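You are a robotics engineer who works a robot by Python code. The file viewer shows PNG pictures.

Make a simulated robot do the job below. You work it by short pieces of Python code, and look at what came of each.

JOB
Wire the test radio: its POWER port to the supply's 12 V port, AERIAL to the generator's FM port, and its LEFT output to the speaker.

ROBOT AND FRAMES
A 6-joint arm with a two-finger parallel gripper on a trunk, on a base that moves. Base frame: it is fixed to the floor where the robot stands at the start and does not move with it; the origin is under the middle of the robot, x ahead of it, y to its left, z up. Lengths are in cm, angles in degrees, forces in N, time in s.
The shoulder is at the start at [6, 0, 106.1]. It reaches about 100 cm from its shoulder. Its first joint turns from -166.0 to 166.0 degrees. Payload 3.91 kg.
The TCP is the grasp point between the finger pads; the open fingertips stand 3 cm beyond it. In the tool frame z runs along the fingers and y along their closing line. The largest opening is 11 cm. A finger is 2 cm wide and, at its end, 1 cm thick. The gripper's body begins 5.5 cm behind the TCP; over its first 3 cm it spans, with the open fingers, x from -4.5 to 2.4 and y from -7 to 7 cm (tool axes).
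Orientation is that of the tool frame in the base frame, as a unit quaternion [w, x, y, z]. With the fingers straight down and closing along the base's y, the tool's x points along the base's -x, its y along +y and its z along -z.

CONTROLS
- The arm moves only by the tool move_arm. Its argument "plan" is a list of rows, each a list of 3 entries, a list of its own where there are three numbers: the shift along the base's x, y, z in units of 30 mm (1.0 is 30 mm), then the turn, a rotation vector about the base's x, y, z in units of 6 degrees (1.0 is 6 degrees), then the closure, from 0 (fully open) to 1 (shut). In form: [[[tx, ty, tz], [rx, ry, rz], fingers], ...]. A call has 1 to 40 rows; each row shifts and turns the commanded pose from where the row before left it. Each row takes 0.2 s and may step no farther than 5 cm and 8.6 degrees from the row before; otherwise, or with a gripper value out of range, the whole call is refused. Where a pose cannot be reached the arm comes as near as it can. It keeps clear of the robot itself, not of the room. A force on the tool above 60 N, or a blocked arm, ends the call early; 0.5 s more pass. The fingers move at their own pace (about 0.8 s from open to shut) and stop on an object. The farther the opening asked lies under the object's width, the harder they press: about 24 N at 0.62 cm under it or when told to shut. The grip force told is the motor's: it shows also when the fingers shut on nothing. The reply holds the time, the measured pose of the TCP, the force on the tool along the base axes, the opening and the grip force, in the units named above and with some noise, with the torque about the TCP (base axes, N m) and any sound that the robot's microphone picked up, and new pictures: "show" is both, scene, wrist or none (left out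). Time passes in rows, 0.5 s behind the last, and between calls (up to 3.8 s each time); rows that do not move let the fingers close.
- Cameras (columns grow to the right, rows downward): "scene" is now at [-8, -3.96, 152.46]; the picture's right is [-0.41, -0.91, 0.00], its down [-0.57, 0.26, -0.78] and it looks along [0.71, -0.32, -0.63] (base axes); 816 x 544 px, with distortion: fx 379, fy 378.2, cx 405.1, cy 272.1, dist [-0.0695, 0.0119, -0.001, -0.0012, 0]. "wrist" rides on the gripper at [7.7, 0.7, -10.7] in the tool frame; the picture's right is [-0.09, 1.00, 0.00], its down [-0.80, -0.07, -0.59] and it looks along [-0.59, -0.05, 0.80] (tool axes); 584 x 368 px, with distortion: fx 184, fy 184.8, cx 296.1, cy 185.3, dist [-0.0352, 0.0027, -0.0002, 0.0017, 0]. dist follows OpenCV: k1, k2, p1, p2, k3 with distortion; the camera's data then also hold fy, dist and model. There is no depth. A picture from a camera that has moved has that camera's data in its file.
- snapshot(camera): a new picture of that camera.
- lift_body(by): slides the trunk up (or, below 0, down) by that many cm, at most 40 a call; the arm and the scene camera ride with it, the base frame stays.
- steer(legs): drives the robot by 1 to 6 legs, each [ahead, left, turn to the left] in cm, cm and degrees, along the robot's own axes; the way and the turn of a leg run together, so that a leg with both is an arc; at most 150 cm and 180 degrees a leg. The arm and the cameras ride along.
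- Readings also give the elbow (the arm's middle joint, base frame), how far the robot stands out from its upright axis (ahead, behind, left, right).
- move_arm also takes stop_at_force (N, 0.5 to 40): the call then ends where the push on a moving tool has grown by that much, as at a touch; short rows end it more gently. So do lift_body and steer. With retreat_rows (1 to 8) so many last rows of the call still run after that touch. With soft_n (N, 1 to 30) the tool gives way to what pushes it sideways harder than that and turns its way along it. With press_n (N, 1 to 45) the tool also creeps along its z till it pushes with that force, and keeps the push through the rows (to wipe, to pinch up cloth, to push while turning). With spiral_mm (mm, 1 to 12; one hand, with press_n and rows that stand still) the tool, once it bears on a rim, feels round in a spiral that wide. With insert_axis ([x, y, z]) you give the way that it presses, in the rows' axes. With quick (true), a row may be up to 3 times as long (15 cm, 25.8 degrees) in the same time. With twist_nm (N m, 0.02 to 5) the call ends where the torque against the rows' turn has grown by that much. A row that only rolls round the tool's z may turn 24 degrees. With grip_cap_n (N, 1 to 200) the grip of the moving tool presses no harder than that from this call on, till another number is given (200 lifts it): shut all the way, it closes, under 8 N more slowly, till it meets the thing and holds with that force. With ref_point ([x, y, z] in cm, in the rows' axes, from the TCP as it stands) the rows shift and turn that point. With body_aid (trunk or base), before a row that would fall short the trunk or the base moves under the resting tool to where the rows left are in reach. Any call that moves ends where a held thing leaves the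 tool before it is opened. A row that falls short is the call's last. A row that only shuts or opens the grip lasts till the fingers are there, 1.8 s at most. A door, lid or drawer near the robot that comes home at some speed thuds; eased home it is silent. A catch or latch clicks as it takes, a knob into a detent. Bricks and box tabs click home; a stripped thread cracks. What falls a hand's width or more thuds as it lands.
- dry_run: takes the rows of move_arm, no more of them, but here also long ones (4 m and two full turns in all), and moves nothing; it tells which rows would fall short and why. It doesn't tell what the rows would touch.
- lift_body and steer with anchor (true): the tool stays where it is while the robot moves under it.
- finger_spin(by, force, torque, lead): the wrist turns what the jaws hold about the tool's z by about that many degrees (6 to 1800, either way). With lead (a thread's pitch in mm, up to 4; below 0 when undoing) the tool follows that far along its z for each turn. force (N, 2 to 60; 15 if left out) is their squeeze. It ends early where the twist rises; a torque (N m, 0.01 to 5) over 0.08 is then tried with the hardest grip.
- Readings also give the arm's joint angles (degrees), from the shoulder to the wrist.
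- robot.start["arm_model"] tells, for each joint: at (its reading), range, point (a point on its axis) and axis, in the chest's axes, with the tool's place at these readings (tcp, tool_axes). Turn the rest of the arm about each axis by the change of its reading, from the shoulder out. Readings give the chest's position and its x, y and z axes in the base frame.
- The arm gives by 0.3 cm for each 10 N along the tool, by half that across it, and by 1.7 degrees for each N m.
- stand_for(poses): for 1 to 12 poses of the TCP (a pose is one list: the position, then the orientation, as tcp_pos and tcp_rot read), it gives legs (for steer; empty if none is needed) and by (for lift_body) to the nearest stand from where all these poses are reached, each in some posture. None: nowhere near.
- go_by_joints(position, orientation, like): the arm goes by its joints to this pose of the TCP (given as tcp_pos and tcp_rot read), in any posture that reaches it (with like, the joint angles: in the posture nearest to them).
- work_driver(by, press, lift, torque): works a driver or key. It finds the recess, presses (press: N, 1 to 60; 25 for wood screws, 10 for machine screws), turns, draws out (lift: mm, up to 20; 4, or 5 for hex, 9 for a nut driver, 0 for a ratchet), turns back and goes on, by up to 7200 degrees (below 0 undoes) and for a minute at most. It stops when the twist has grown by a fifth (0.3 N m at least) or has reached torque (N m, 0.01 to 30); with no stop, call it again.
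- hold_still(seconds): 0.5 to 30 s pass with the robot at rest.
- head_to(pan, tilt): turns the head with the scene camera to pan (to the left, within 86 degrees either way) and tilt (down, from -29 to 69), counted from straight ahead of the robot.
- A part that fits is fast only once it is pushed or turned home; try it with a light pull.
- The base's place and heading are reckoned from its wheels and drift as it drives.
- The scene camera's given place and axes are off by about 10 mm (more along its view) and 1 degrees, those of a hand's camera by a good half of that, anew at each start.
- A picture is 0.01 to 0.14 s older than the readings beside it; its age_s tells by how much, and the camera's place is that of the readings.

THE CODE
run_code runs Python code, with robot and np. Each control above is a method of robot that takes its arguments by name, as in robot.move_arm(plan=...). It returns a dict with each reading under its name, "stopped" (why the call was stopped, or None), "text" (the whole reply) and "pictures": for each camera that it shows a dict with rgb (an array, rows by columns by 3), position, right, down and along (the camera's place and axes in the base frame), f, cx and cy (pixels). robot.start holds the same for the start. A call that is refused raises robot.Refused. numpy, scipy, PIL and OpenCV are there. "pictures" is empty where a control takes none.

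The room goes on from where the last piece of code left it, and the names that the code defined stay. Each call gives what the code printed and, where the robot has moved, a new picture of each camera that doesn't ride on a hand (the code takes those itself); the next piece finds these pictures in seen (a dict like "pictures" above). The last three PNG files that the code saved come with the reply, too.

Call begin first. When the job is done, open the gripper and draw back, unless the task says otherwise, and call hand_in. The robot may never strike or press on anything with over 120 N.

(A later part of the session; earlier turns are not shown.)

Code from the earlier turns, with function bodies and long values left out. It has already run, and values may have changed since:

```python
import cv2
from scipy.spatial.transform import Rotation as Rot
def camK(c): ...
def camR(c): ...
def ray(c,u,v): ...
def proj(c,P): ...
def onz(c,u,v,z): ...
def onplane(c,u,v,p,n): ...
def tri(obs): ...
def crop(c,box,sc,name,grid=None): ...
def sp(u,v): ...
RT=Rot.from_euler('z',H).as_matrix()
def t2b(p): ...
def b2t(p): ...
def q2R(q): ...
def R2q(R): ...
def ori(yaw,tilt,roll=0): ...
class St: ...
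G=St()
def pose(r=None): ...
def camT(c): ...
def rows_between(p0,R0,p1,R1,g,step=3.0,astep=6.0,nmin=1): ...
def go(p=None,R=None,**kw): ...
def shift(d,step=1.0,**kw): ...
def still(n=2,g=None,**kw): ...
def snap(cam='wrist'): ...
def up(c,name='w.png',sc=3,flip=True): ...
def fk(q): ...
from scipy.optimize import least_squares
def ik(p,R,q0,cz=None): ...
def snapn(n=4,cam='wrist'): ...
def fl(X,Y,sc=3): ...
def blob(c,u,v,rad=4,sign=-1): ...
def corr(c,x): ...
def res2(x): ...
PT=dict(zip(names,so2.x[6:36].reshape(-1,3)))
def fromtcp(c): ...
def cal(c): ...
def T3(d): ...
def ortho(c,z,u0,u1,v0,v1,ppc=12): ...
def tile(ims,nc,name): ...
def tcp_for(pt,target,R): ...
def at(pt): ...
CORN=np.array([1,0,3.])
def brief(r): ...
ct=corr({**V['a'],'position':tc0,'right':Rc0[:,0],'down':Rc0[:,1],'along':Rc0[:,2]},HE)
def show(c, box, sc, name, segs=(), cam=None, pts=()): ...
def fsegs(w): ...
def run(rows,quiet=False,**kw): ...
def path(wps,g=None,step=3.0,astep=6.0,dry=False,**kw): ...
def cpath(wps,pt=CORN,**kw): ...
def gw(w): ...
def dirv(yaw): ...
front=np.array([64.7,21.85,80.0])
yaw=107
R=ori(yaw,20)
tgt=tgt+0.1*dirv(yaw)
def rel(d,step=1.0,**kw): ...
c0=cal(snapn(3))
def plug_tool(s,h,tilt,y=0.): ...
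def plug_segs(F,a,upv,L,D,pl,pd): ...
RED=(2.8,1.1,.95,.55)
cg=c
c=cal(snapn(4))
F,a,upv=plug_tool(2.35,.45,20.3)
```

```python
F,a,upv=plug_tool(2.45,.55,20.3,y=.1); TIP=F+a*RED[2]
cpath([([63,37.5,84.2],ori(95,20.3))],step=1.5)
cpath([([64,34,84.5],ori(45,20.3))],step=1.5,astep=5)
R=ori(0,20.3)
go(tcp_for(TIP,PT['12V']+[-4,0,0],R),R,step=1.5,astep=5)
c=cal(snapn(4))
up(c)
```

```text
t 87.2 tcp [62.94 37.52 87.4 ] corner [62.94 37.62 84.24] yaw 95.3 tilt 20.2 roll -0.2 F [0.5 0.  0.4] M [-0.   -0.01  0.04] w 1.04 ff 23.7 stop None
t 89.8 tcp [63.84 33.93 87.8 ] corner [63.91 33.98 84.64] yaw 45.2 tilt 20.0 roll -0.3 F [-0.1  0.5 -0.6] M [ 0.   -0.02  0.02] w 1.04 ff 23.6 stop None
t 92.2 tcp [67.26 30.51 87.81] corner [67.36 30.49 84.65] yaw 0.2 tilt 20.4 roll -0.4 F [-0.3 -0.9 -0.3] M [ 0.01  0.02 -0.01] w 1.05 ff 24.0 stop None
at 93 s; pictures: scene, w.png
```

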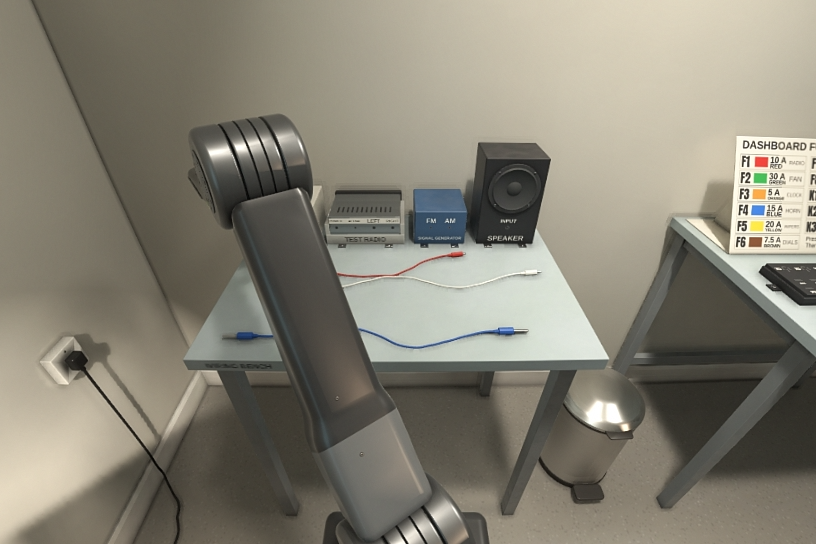

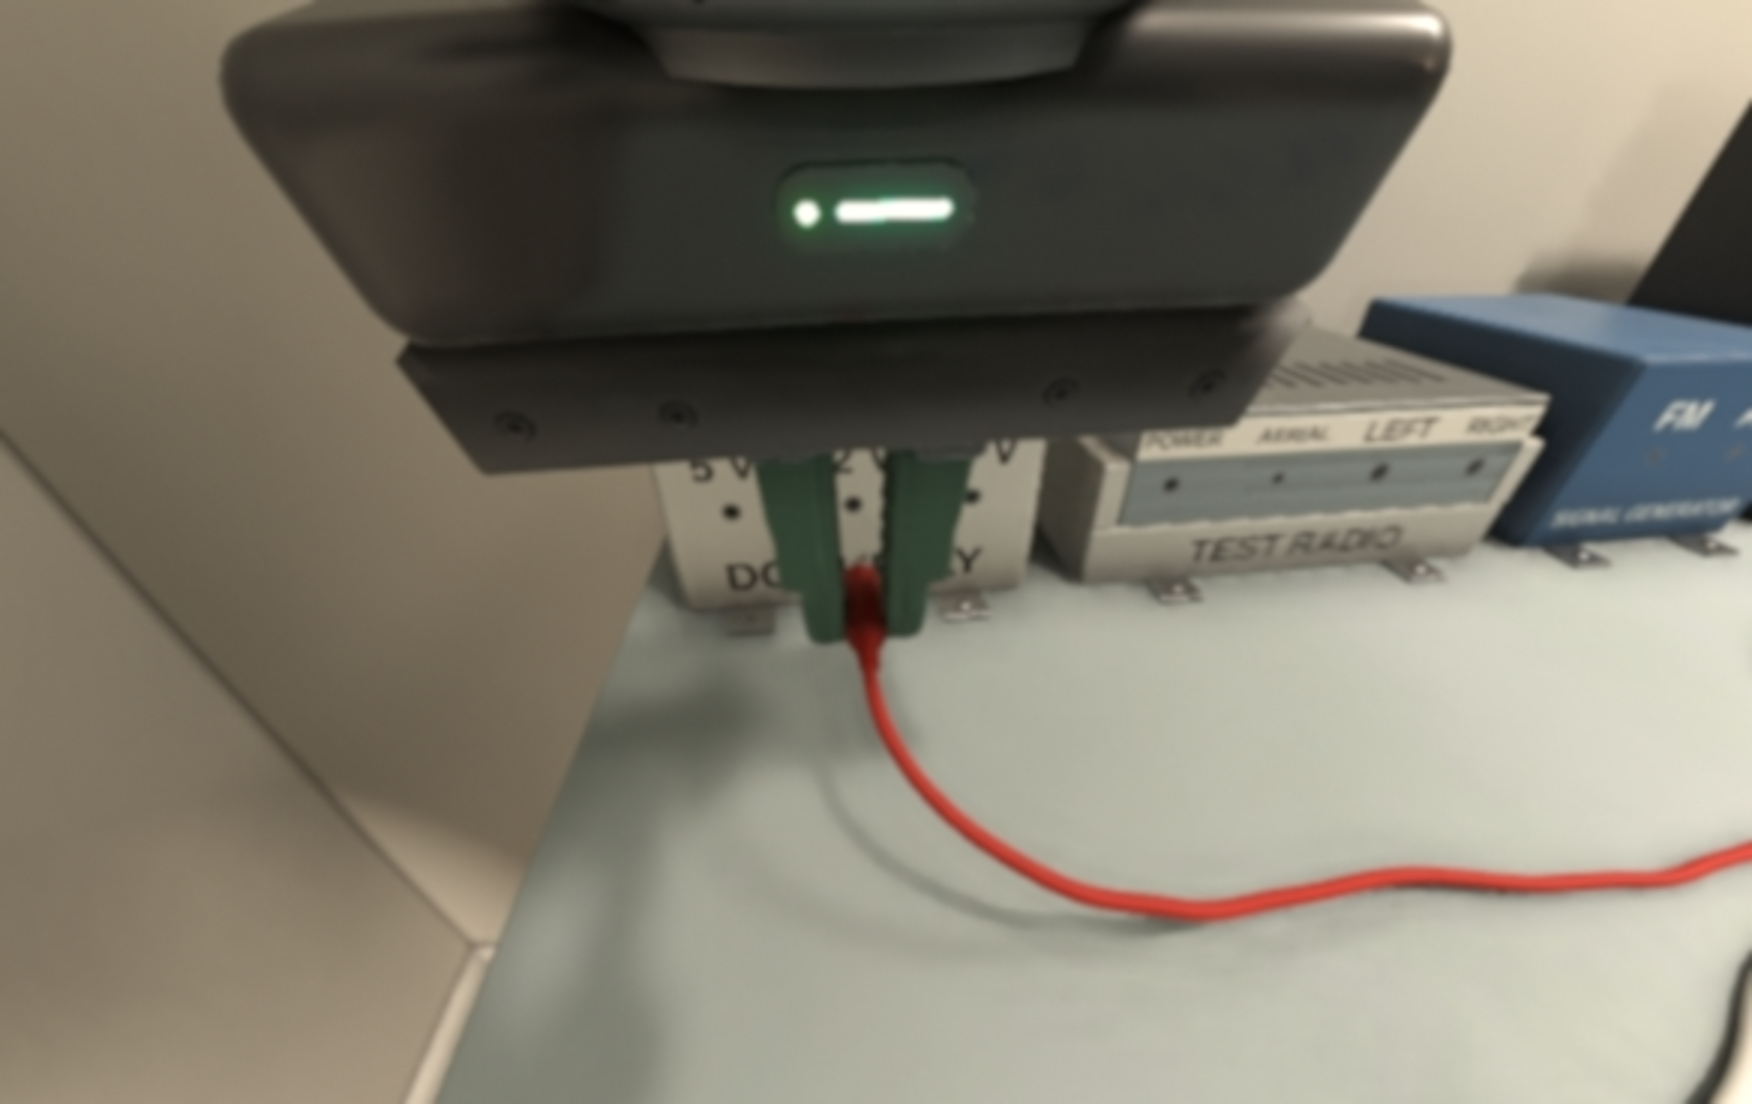

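```python
Rct=camR(ct); tct=ct['position']
def locate(c,ns,verbose=True):
    obs=[]
    for n in ns:
        u,v=proj(c,PT[n]); dep=(PT[n]-c['position'])@c['along']
        if not(10<u<574 and 10<v<358): continue
        rad=int(np.clip(round(.4*184/dep+.5),3,9))
        g=cv2.GaussianBlur(c['rgb'].astype(float).mean(2),(0,0),1.0); x0,y0=int(round(u)),int(round(v))
        P=g[y0-2:y0+3,x0-2:x0+3]; j,i=np.unravel_index(P.argmin(),P.shape)
        obs.append((n,)+blob(c,x0-2+i,y0-2+j,rad))
    def f(x):
        d=corr(c,x); return np.r_[np.concatenate([proj(d,PT[n])-[u,v] for n,u,v in obs])/.15,x/np.array([.1]*3+[.15]*3)]
    s_=least_squares(f,np.zeros(6),loss='soft_l1',f_scale=2); d=corr(c,s_.x)
    if verbose: print('fit',s_.x.round(2),{n:(proj(d,PT[n])-[u,v]).round(1).tolist() for n,u,v in obs})
    Rt=camR(d)@Rct.T; pt=d['position']-Rt@tct
    d['tool']=(pt,Rt); return d
def tipstate(d,port):
    pt,Rt=d['tool']; tip=pt+Rt@TIP; ax=Rt@a
    print('tip-port',(tip-PT[port]).round(2),'axis yaw %.1f pitch %.1f'%(np.degrees(np.arctan2(ax[1],ax[0])),np.degrees(np.arcsin(ax[2]))))
    return tip-PT[port]
d=locate(c,['5V','12V','POW','AER','LEFT','RIGHT']); e=tipstate(d,'12V')
rel(np.array([-1.2,0,0])-e,step=.7)
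c=cal(snapn(4)); d=locate(c,['5V','24V','POW','AER','LEFT','RIGHT']); e=tipstate(d,'12V')
tile([show(c,(275,130,325,215),12,None,plug_segs(F,a,upv,*RED),ct),show(c,(230,130,370,240),8,None,pts=[PT[n] for n in('5V','12V','24V')],cam=d)],2,'a.png')
```

```text
fit [ 0.07  0.01 -0.02 -0.02 -0.02 -0.05] {'5V': [-0.0, 0.0], '12V': [0.1, -0.0], 'POW': [-0.0, 0.0], 'AER': [0.0, -0.0], 'LEFT': [0.1, -0.0], 'RIGHT': [-0.1, 0.0]}
tip-port [-3.93  0.15  0.08] axis yaw 0.3 pitch 0.1
t 94.0 tcp [69.93 30.17 87.75] corner [70.04 30.15 84.59] yaw 0.4 tilt 20.3 roll -0.4 F [0.  0.1 0.4] M [-0.    0.01 -0.01] w 1.04 ff 24.0 stop None
fit [ 0.04  0.06  0.02 -0.04 -0.02  0.03] {'5V': [-0.0, 0.0], '24V': [0.0, 0.0], 'POW': [0.0, 0.0], 'AER': [-0.1, -0.1], 'LEFT': [0.2, -0.1], 'RIGHT': [-0.1, 0.1]}
tip-port [-1.22 -0.14 -0.04] axis yaw 0.3 pitch -0.0
at 94 s; pictures: scene
```

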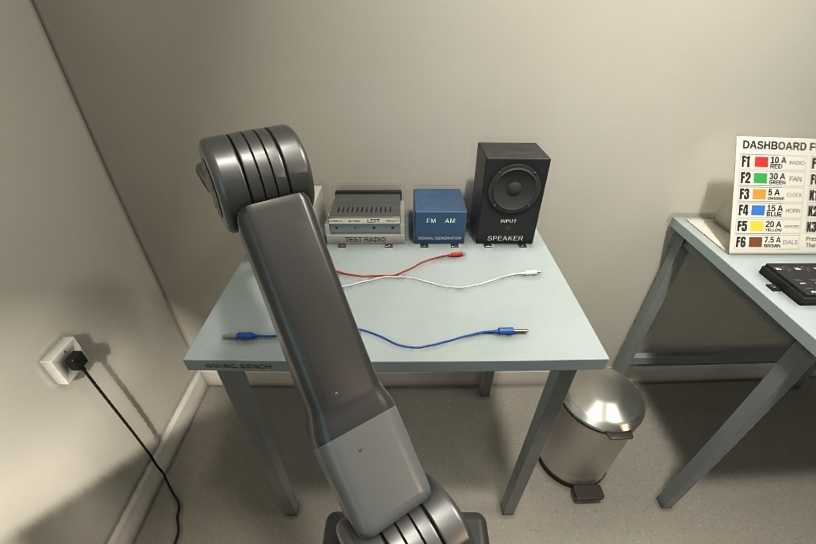

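View /workdir/runs/start0/a.png

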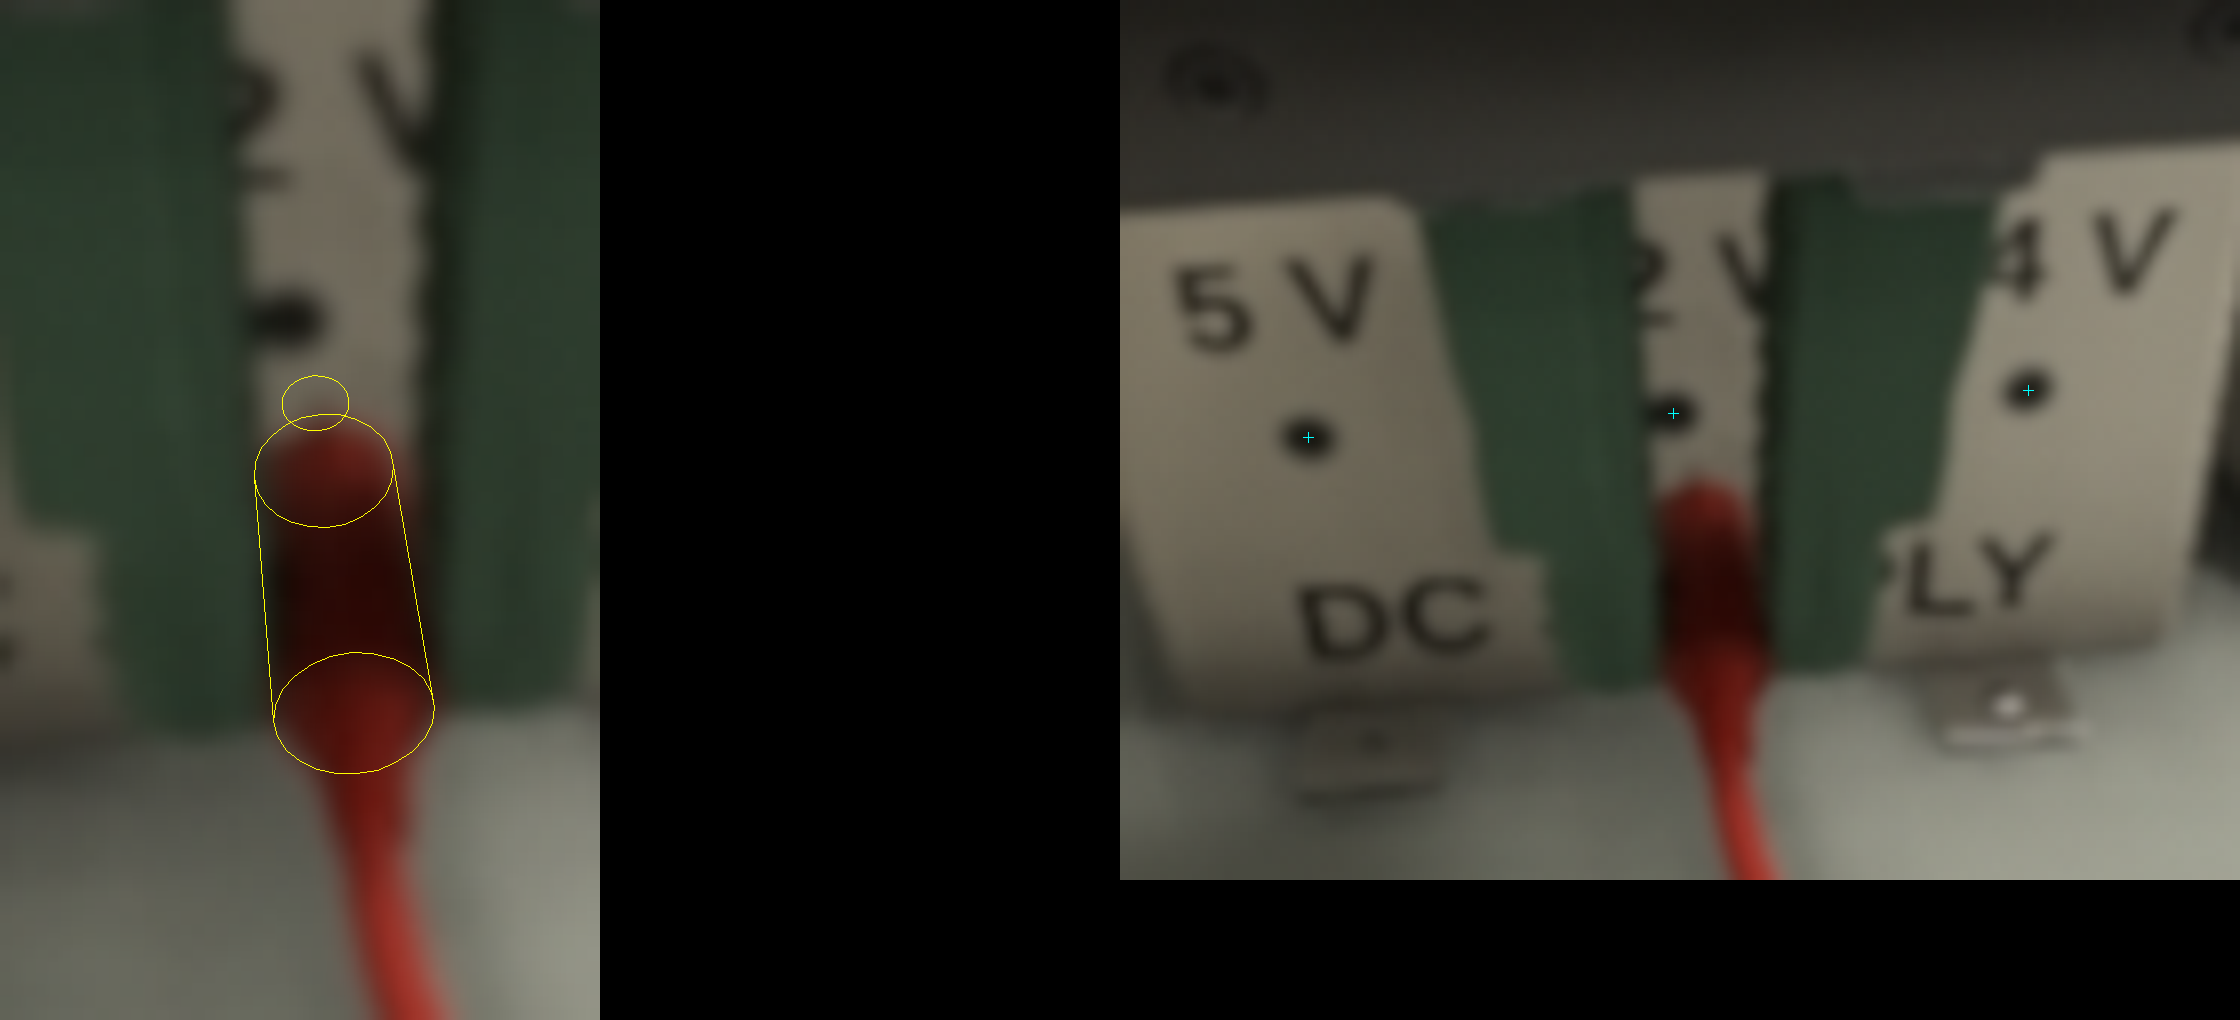

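```python
def chroma(c,col='r'):
    g=c['rgb'].astype(float)+3
    x={'r':(g[...,0]-g[...,1])/(g[...,0]+g[...,1]),'b':(g[...,2]-g[...,1])/(g[...,2]+g[...,1])+.1}[col]
    return np.repeat(np.clip(x*350+40,0,255).astype(np.uint8)[...,None],3,2)
L=G.log[-5:]
tile([show(x if j==0 else {'rgb':chroma(x)},(283,135,313,190),12,None,plug_segs(F,a,upv,*RED),ct) for j in (0,1) for x in L],5,'a.png')
```

```text
at 94 s; pictures: a.png
```

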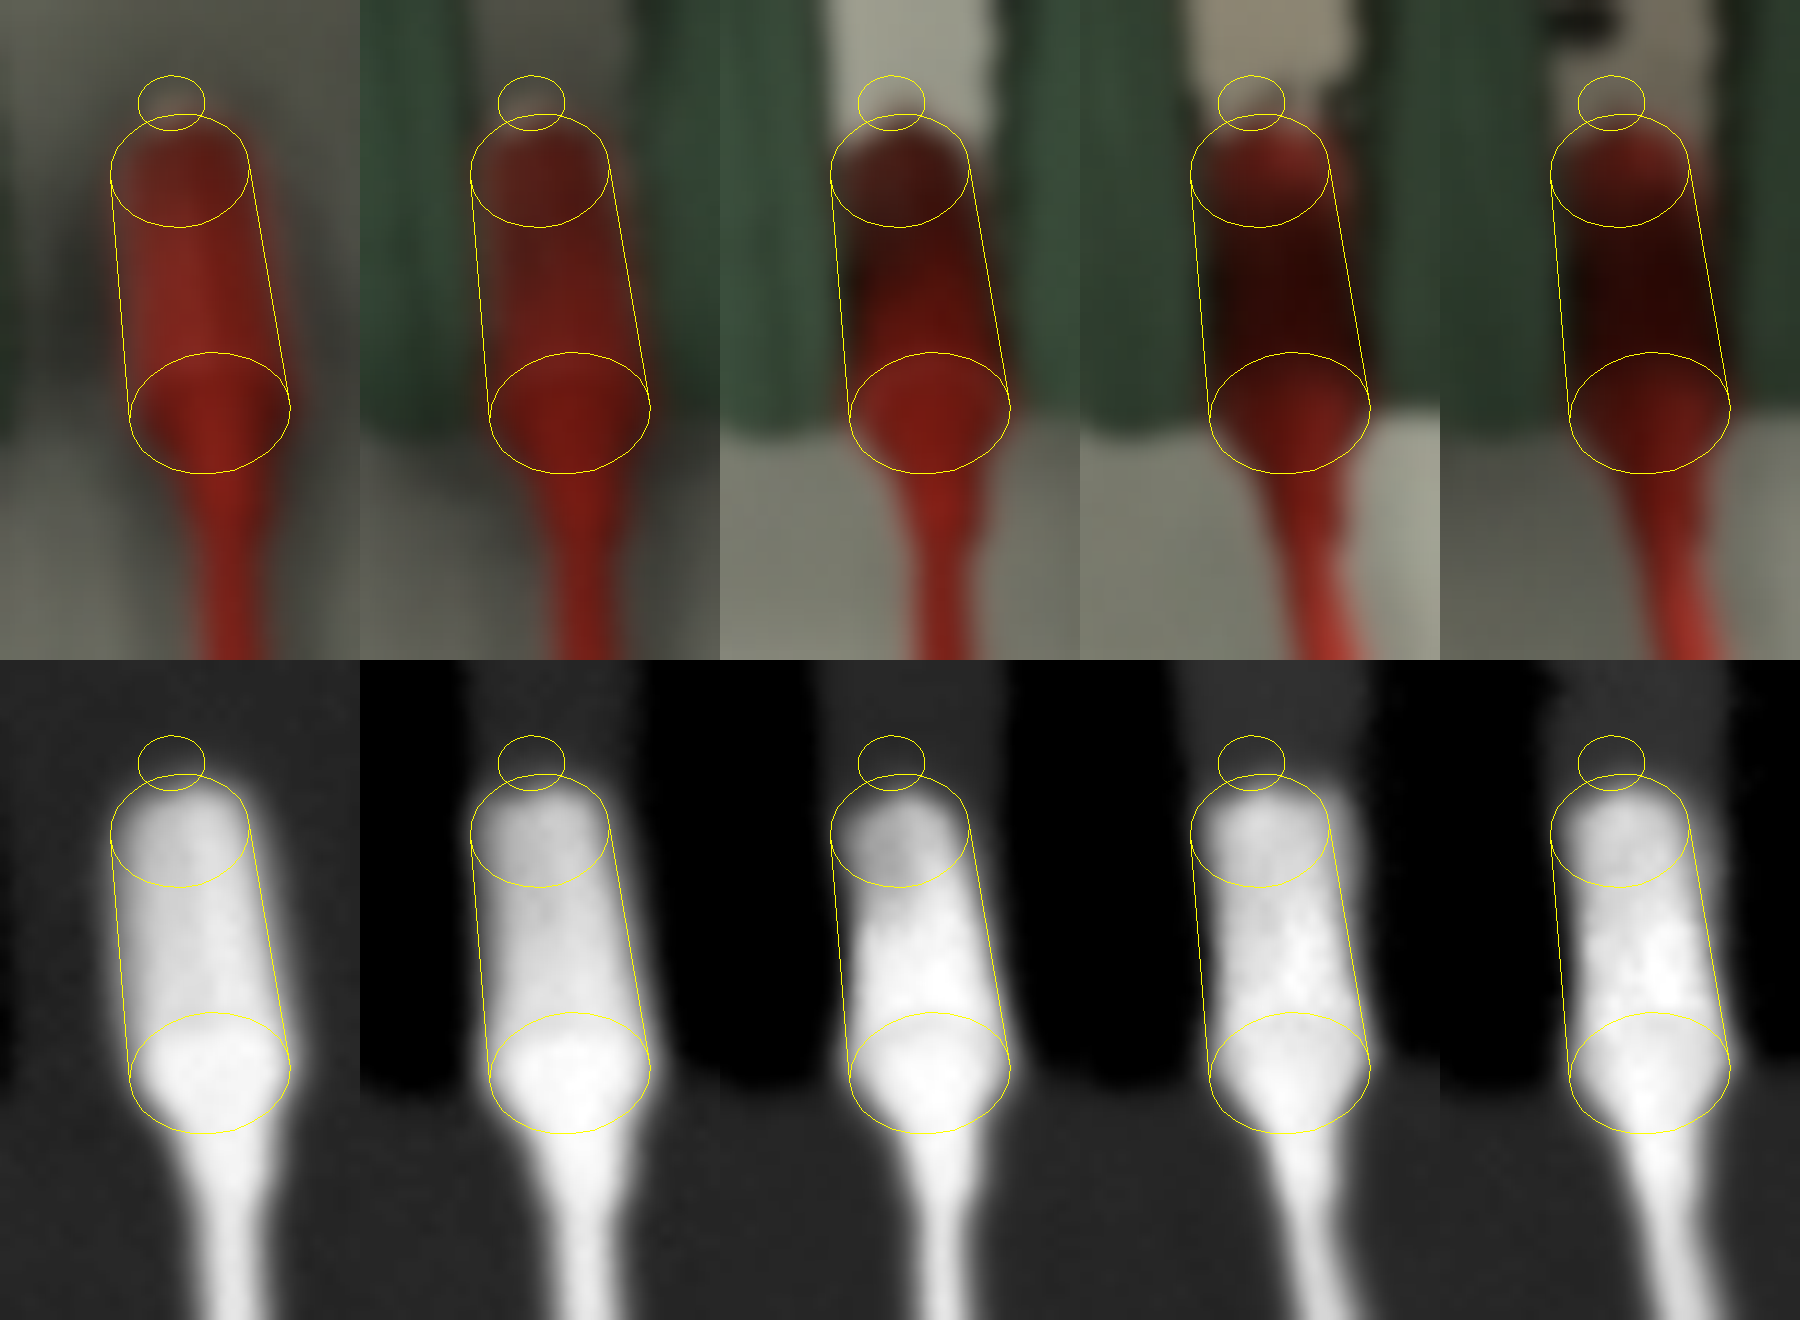

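```python
F,a,upv=plug_tool(2.35,.55,20.3,y=.08); TIP=F+a*RED[2]
e=tipstate(d,'12V')
NS=['5V','24V','POW','AER','LEFT','RIGHT']
def check(port,NS,n=3,verbose=False):
    c=cal(snapn(n)); d=locate(c,NS,verbose); G.d=d; return tipstate(d,port)
rel(np.array([-.5,0,0])-e,step=.3); e=check('12V',NS)
if np.hypot(*e[1:])>.05: rel(np.array([-.35,0,0])-e,step=.3); e=check('12V',NS)
rel([1.0-e[0],0,0],step=.06,stop_at_force=5)
e=check('12V',NS)
show(G.d,(230,130,370,240),8,'a.png',pts=[PT[n] for n in('5V','12V','24V')])
```

```text
tip-port [-1.32 -0.16 -0.04] axis yaw 0.3 pitch -0.0
t 95.5 tcp [70.85 30.34 87.6 ] corner [70.96 30.31 84.44] yaw 0.2 tilt 20.4 roll -0.5 F [ 0.   0.8 -0.5] M [-0.    0.03  0.04] w 1.04 ff 24.1 stop None
tip-port [-0.46 -0.03 -0.03] axis yaw 0.3 pitch 0.0
t 100.0 tcp [71.56 30.41 87.8 ] corner [71.65 30.4  84.64] yaw 0.3 tilt 19.9 roll -0.1 F [-0.2  2.7  0.4] M [ 0.04 -0.03  0.09] w 1.04 ff 23.9 stop stopped in row 17: the force on the tool changed by as much as was asked; the commanded pose now lies on the row's line, as far along as the tool got
   >> stopped in row 17: the force on the tool changed by as much as was asked; the commanded pose now lies on the row's line, as far along as the tool got
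tip-port [0.32 0.02 0.  ] axis yaw 0.4 pitch -0.4
at 100 s; pictures: scene, a.png
```

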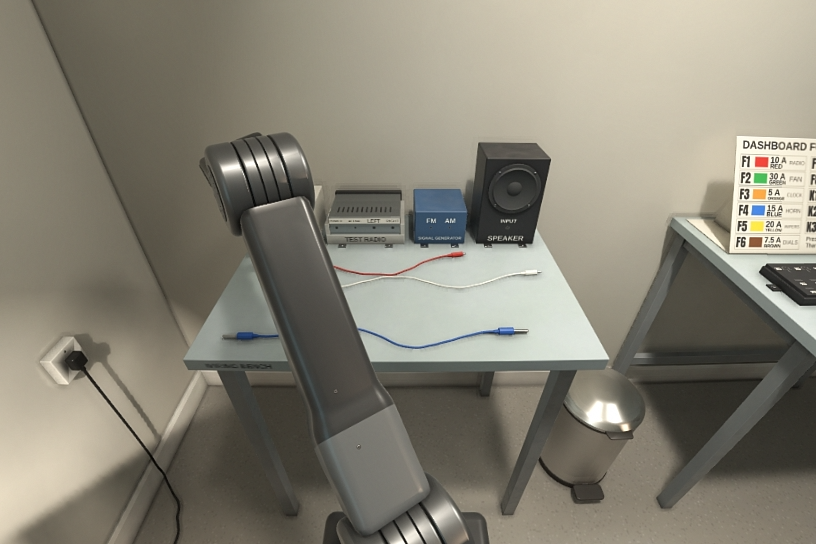

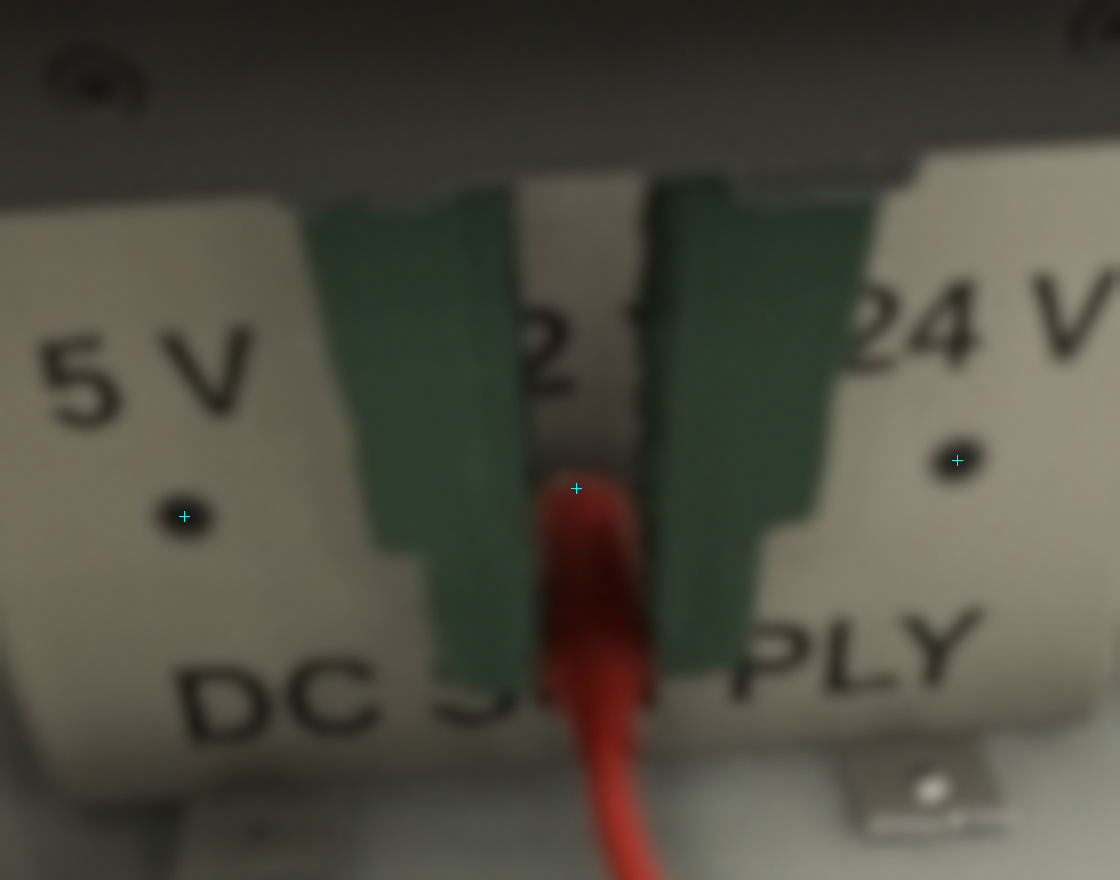

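```python
def mf(n=3):
    r=still(n,quiet=True); f=RT.T@np.array(r['mean force']); 
    ex=[l for l in r['text'].split('\n') if 'sound' in l or 'click' in l or 'heard' in l]
    if ex: print('   >>',ex)
    return f
def push(port,NS,fmax=12,step=.12,nmax=12,dmax=1.3,gain=.012):
    for i in range(nmax):
        f=mf(); c=cal(snap()); d=locate(c,NS,False); G.d=d; pt,Rt=d['tool']; e=pt+Rt@TIP-PT[port]
        print('F',f.round(1),'tip',e.round(2),'w',G.last['gripper_width'])
        if -f[0]>fmax or e[0]>dmax: break
        lat=np.clip(f[1:]*gain,-.06,.06)
        r=rel([step,lat[0],lat[1]],quiet=True)
        ex=[l for l in r['text'].split('\n') if 'sound' in l or 'click' in l or 'heard' in l]
        if ex: print('   >>',ex)
    return e
e=push('12V',NS,fmax=10)
```

```text
F [ 0.8  2.4 -0. ] tip [0.31 0.02 0.  ] w 1.04
F [-2.4  1.3  0.3] tip [ 0.32  0.03 -0.  ] w 1.04
F [-5.1  0.6  0.3] tip [0.34 0.03 0.  ] w 1.04
F [-6.9  0.6  0.9] tip [ 0.4   0.02 -0.  ] w 1.04
F [-8.   0.3  0.9] tip [ 0.43  0.02 -0.  ] w 1.04
F [-10.8  -0.7   1.1] tip [ 0.52  0.02 -0.  ] w 1.04
at 107 s; pictures: scene
```

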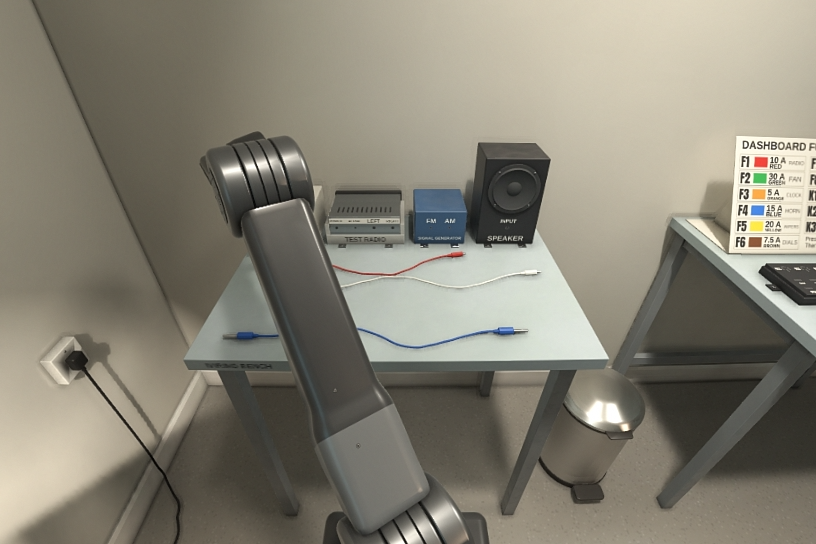

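```python
c=cal(snapn(4))
L=[G.log[-9],G.log[-8],G.log[-5],G.log[-3],c]
tile([show(x if j==0 else {'rgb':chroma(x)},(283,135,313,190),12,None,plug_segs(F,a,upv,*RED),ct) for j in (0,1) for x in L],5,'a.png')
brief(G.last)
```

```text
t 107.2 tcp [71.87 30.56 87.61] corner [71.92 30.54 84.45] yaw 0.3 tilt 19.2 roll -0.3 F [-10.4  -1.    1.4] M [ 0.01  0.26 -0.01] w 1.04 ff 24.6 stop None
   mean F [-10.52   0.02   0.9 ]
at 107 s; pictures: scene, a.png
```

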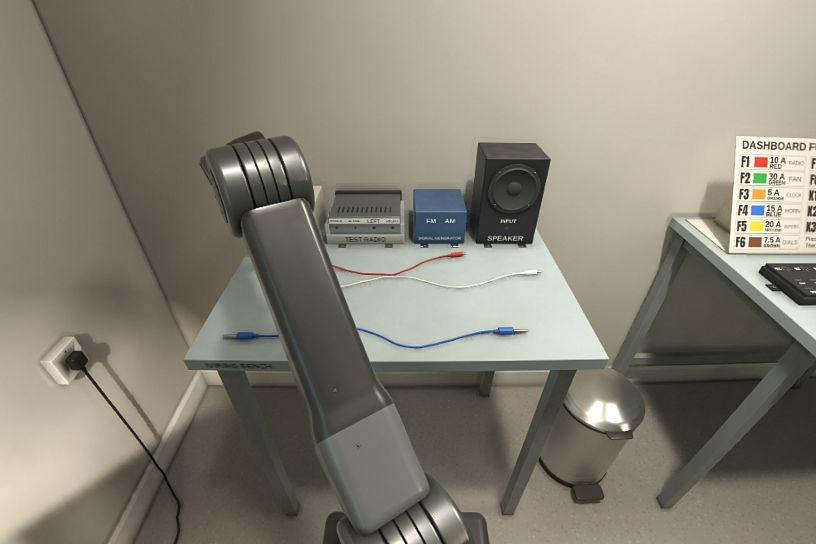

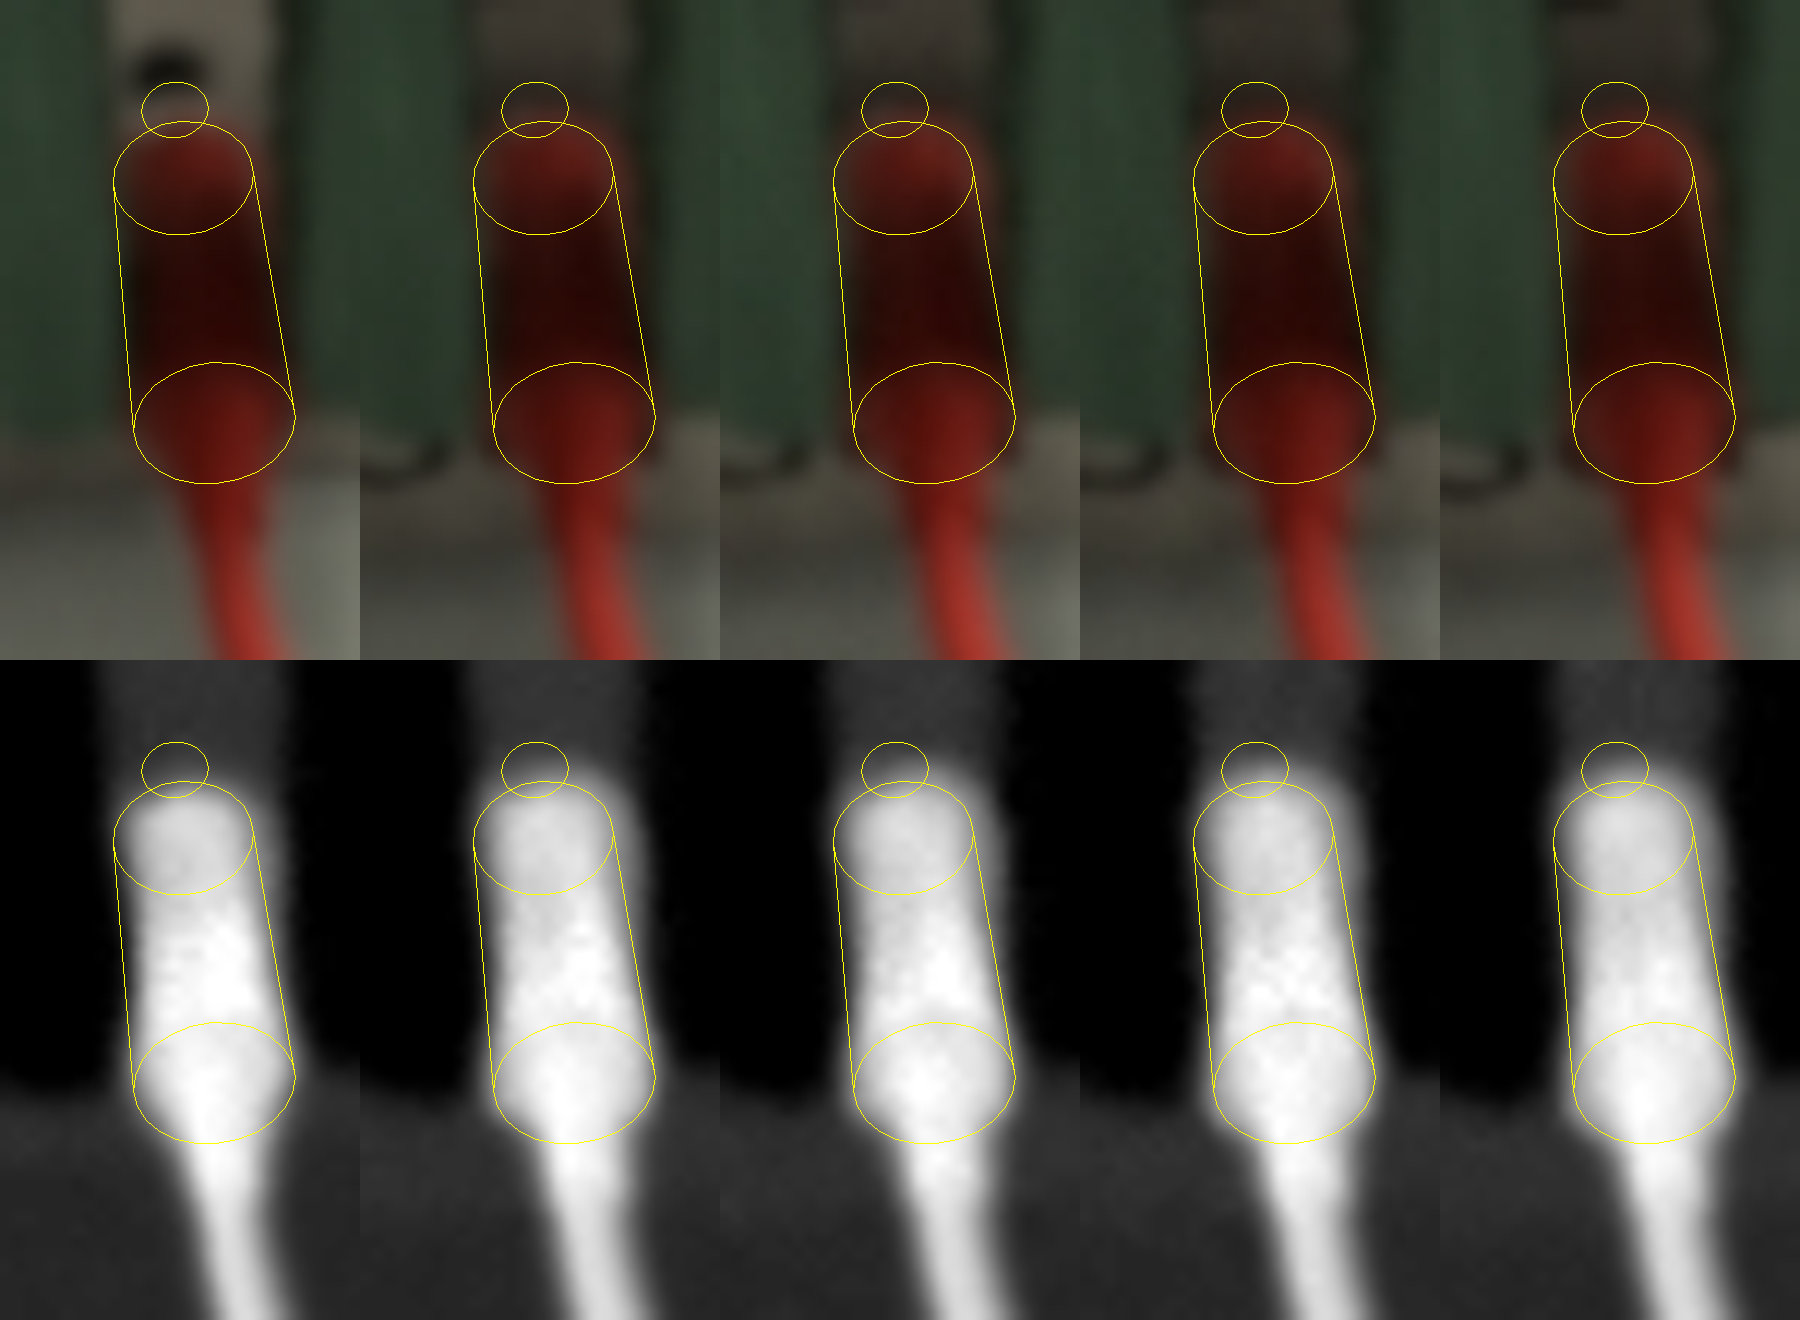

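```python
def turn_about(pt,rvT,**kw):
    R0=G.cR; R1=Rot.from_rotvec(rvT,degrees=True).as_matrix()@R0
    return run(rows_between(G.cp,R0,G.cp+R0@pt-R1@pt,R1,G.grip,astep=1),**kw)
turn_about(TIP,[0,-.8,0])
e=push('12V',NS,fmax=17,step=.12)
brief(G.last)
```

```text
t 107.6 tcp [71.86 30.57 87.56] corner [71.95 30.55 84.4 ] yaw 0.3 tilt 20.1 roll -0.4 F [-9.9 -0.5 -0.1] M [-0.01  0.21 -0.01] w 1.04 ff 23.6 stop None
F [-10.4  -0.2   0.4] tip [ 0.56  0.03 -0.02] w 1.04
F [-8.4 -0.6  1. ] tip [0.76 0.03 0.  ] w 1.04
   >> ['heard: snap']
F [-8.8 -1.9  1.2] tip [ 0.86  0.03 -0.01] w 1.04
F [-9.  -0.1 -0. ] tip [ 0.93  0.02 -0.01] w 1.04
F [-10.2   0.2  -0.5] tip [ 0.96  0.03 -0.02] w 1.05
F [-13.4  -0.2  -0.9] tip [ 0.95  0.02 -0.01] w 1.05
F [-18.6  -1.2   0.9] tip [ 0.97  0.02 -0.02] w 1.04
t 115.1 tcp [72.3  30.46 87.7 ] corner [72.37 30.45 84.54] yaw 0.1 tilt 19.7 roll -0.2 F [-18.8  -0.8  -0.1] M [-0.03  0.46  0.01] w 1.04 ff 24.3 stop None
   mean F [-18.59  -1.21   0.94]
at 115 s; pictures: scene
```

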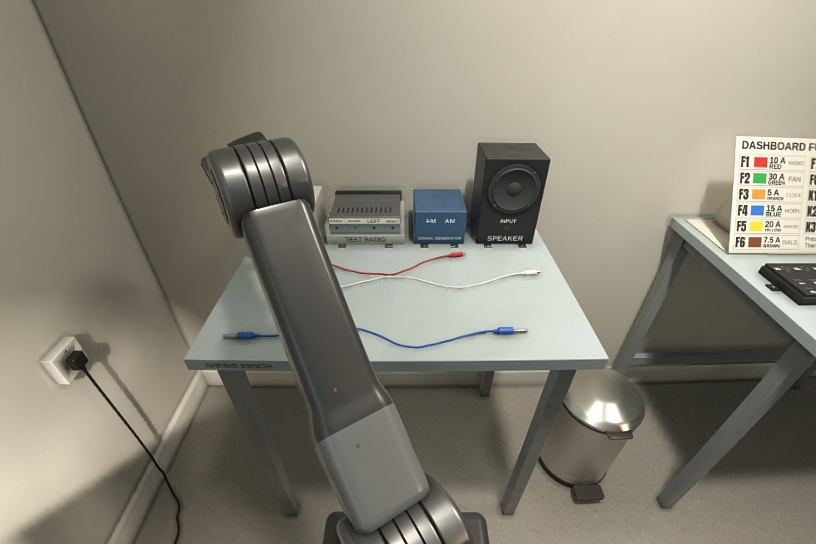

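```python
def depth(port,NS):
    c=cal(snap()); d=locate(c,NS,False); G.d=d; pt,Rt=d['tool']; return pt+Rt@TIP-PT[port]
def unload(port,NS,target=0.,tol=.8,n=8):
    for i in range(n):
        f=mf(); e=depth(port,NS); print('F',f.round(1),'tip',e.round(2))
        if abs(f[0]-target)<tol: break
        rel([np.clip((f[0]-target)*.022,-.3,.1),*np.clip(f[1:]*.01,-.04,.04)],quiet=True)
unload('12V',NS,target=2.0)
```

```text
F [-19.   -0.7   0.2] tip [ 0.97  0.02 -0.02]
F [-11.4   0.2  -0.2] tip [ 0.97  0.02 -0.01]
F [-3.1  0.9 -0.8] tip [0.96 0.02 0.02]
F [0.3 1.2 0. ] tip [0.96 0.02 0.02]
F [0.5 0.8 0.3] tip [0.96 0.02 0.02]
F [ 3.5  1.2 -0.1] tip [0.96 0.02 0.03]
F [3.9 1.  0.5] tip [0.95 0.02 0.03]
F [3.9 1.1 0.1] tip [0.95 0.02 0.03]
at 124 s; pictures: scene
```

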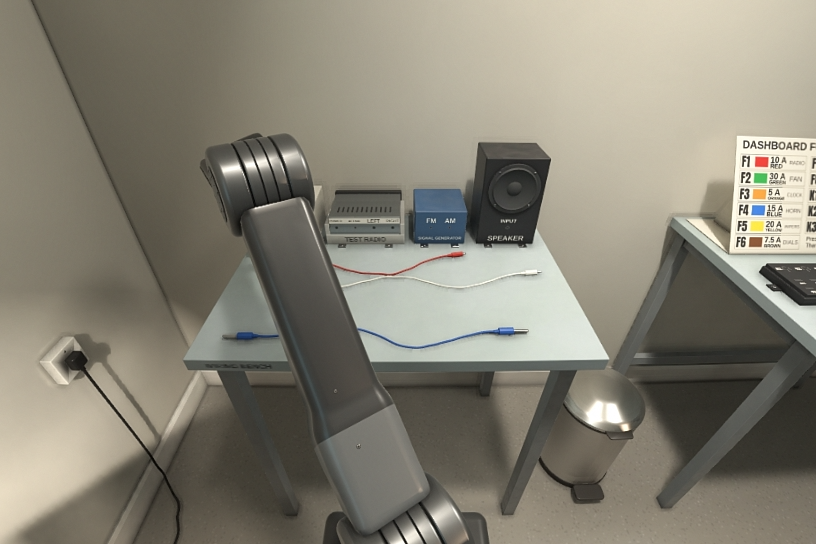

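```python
rel([.22,0,0],quiet=True); print(mf(),depth('12V',NS))
still(1,g=gw(2.3)); still(2)
G.cp,G.cR=pose()
rel([-.8,0,2.5],step=.6); rel([-5,0,6],step=2)
go([62,16,98],ori(0,20))
c=cal(snapn(3)); up(c)
go([60,-8,98],ori(0,15))
c2=cal(snapn(3)); ortho(c2,80.53,45,78,-36,36,22).save('a.png')
```

```text
[-4.74  -0.505  1.55 ] [0.956 0.023 0.022]
t 125.9 tcp [72.27 30.43 87.67] corner [72.4  30.43 84.51] yaw 0.3 tilt 20.7 roll -0.0 F [ 1.  -0.7  0.2] M [-0.01 -0.04 -0.01] w 2.33 ff 0.1 stop None
   mean F [-0.82  0.1   0.61]
t 126.3 tcp [72.26 30.45 87.66] corner [72.38 30.44 84.5 ] yaw 0.3 tilt 20.7 roll -0.2 F [0.5 0.5 0. ] M [-0.06  0.   -0.01] w 2.33 ff 0.0 stop None
   mean F [ 0.17 -0.16 -0.52]
t 127.7 tcp [71.63 30.49 90.16] corner [71.76 30.48 87.  ] yaw 0.3 tilt 20.7 roll -0.2 F [ 0.2  0.3 -0.4] M [ 0.04  0.   -0.02] w 2.33 ff 0.0 stop None
t 129.4 tcp [66.69 30.51 96.16] corner [66.82 30.5  93.  ] yaw 0.3 tilt 20.7 roll -0.2 F [ 0.1  0.9 -0.4] M [ 0.    0.   -0.04] w 2.33 ff 0.1 stop None
t 131.1 tcp [62.01 15.97 98.01] corner [62.11 15.98 94.85] yaw -0.1 tilt 20.2 roll 0.0 F [ 0.2 -0.1 -0.4] M [-0.    0.01  0.01] w 2.33 ff 0.2 stop None
t 134.5 tcp [60.2  -7.91 98.1 ] corner [60.03 -7.91 94.94] yaw -0.1 tilt 15.3 roll 0.0 F [ 0.2 -0.1  0.5] M [ 0.02 -0.04 -0.03] w 2.33 ff 0.2 stop None
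at 135 s; pictures: scene, w.png, a.png
```

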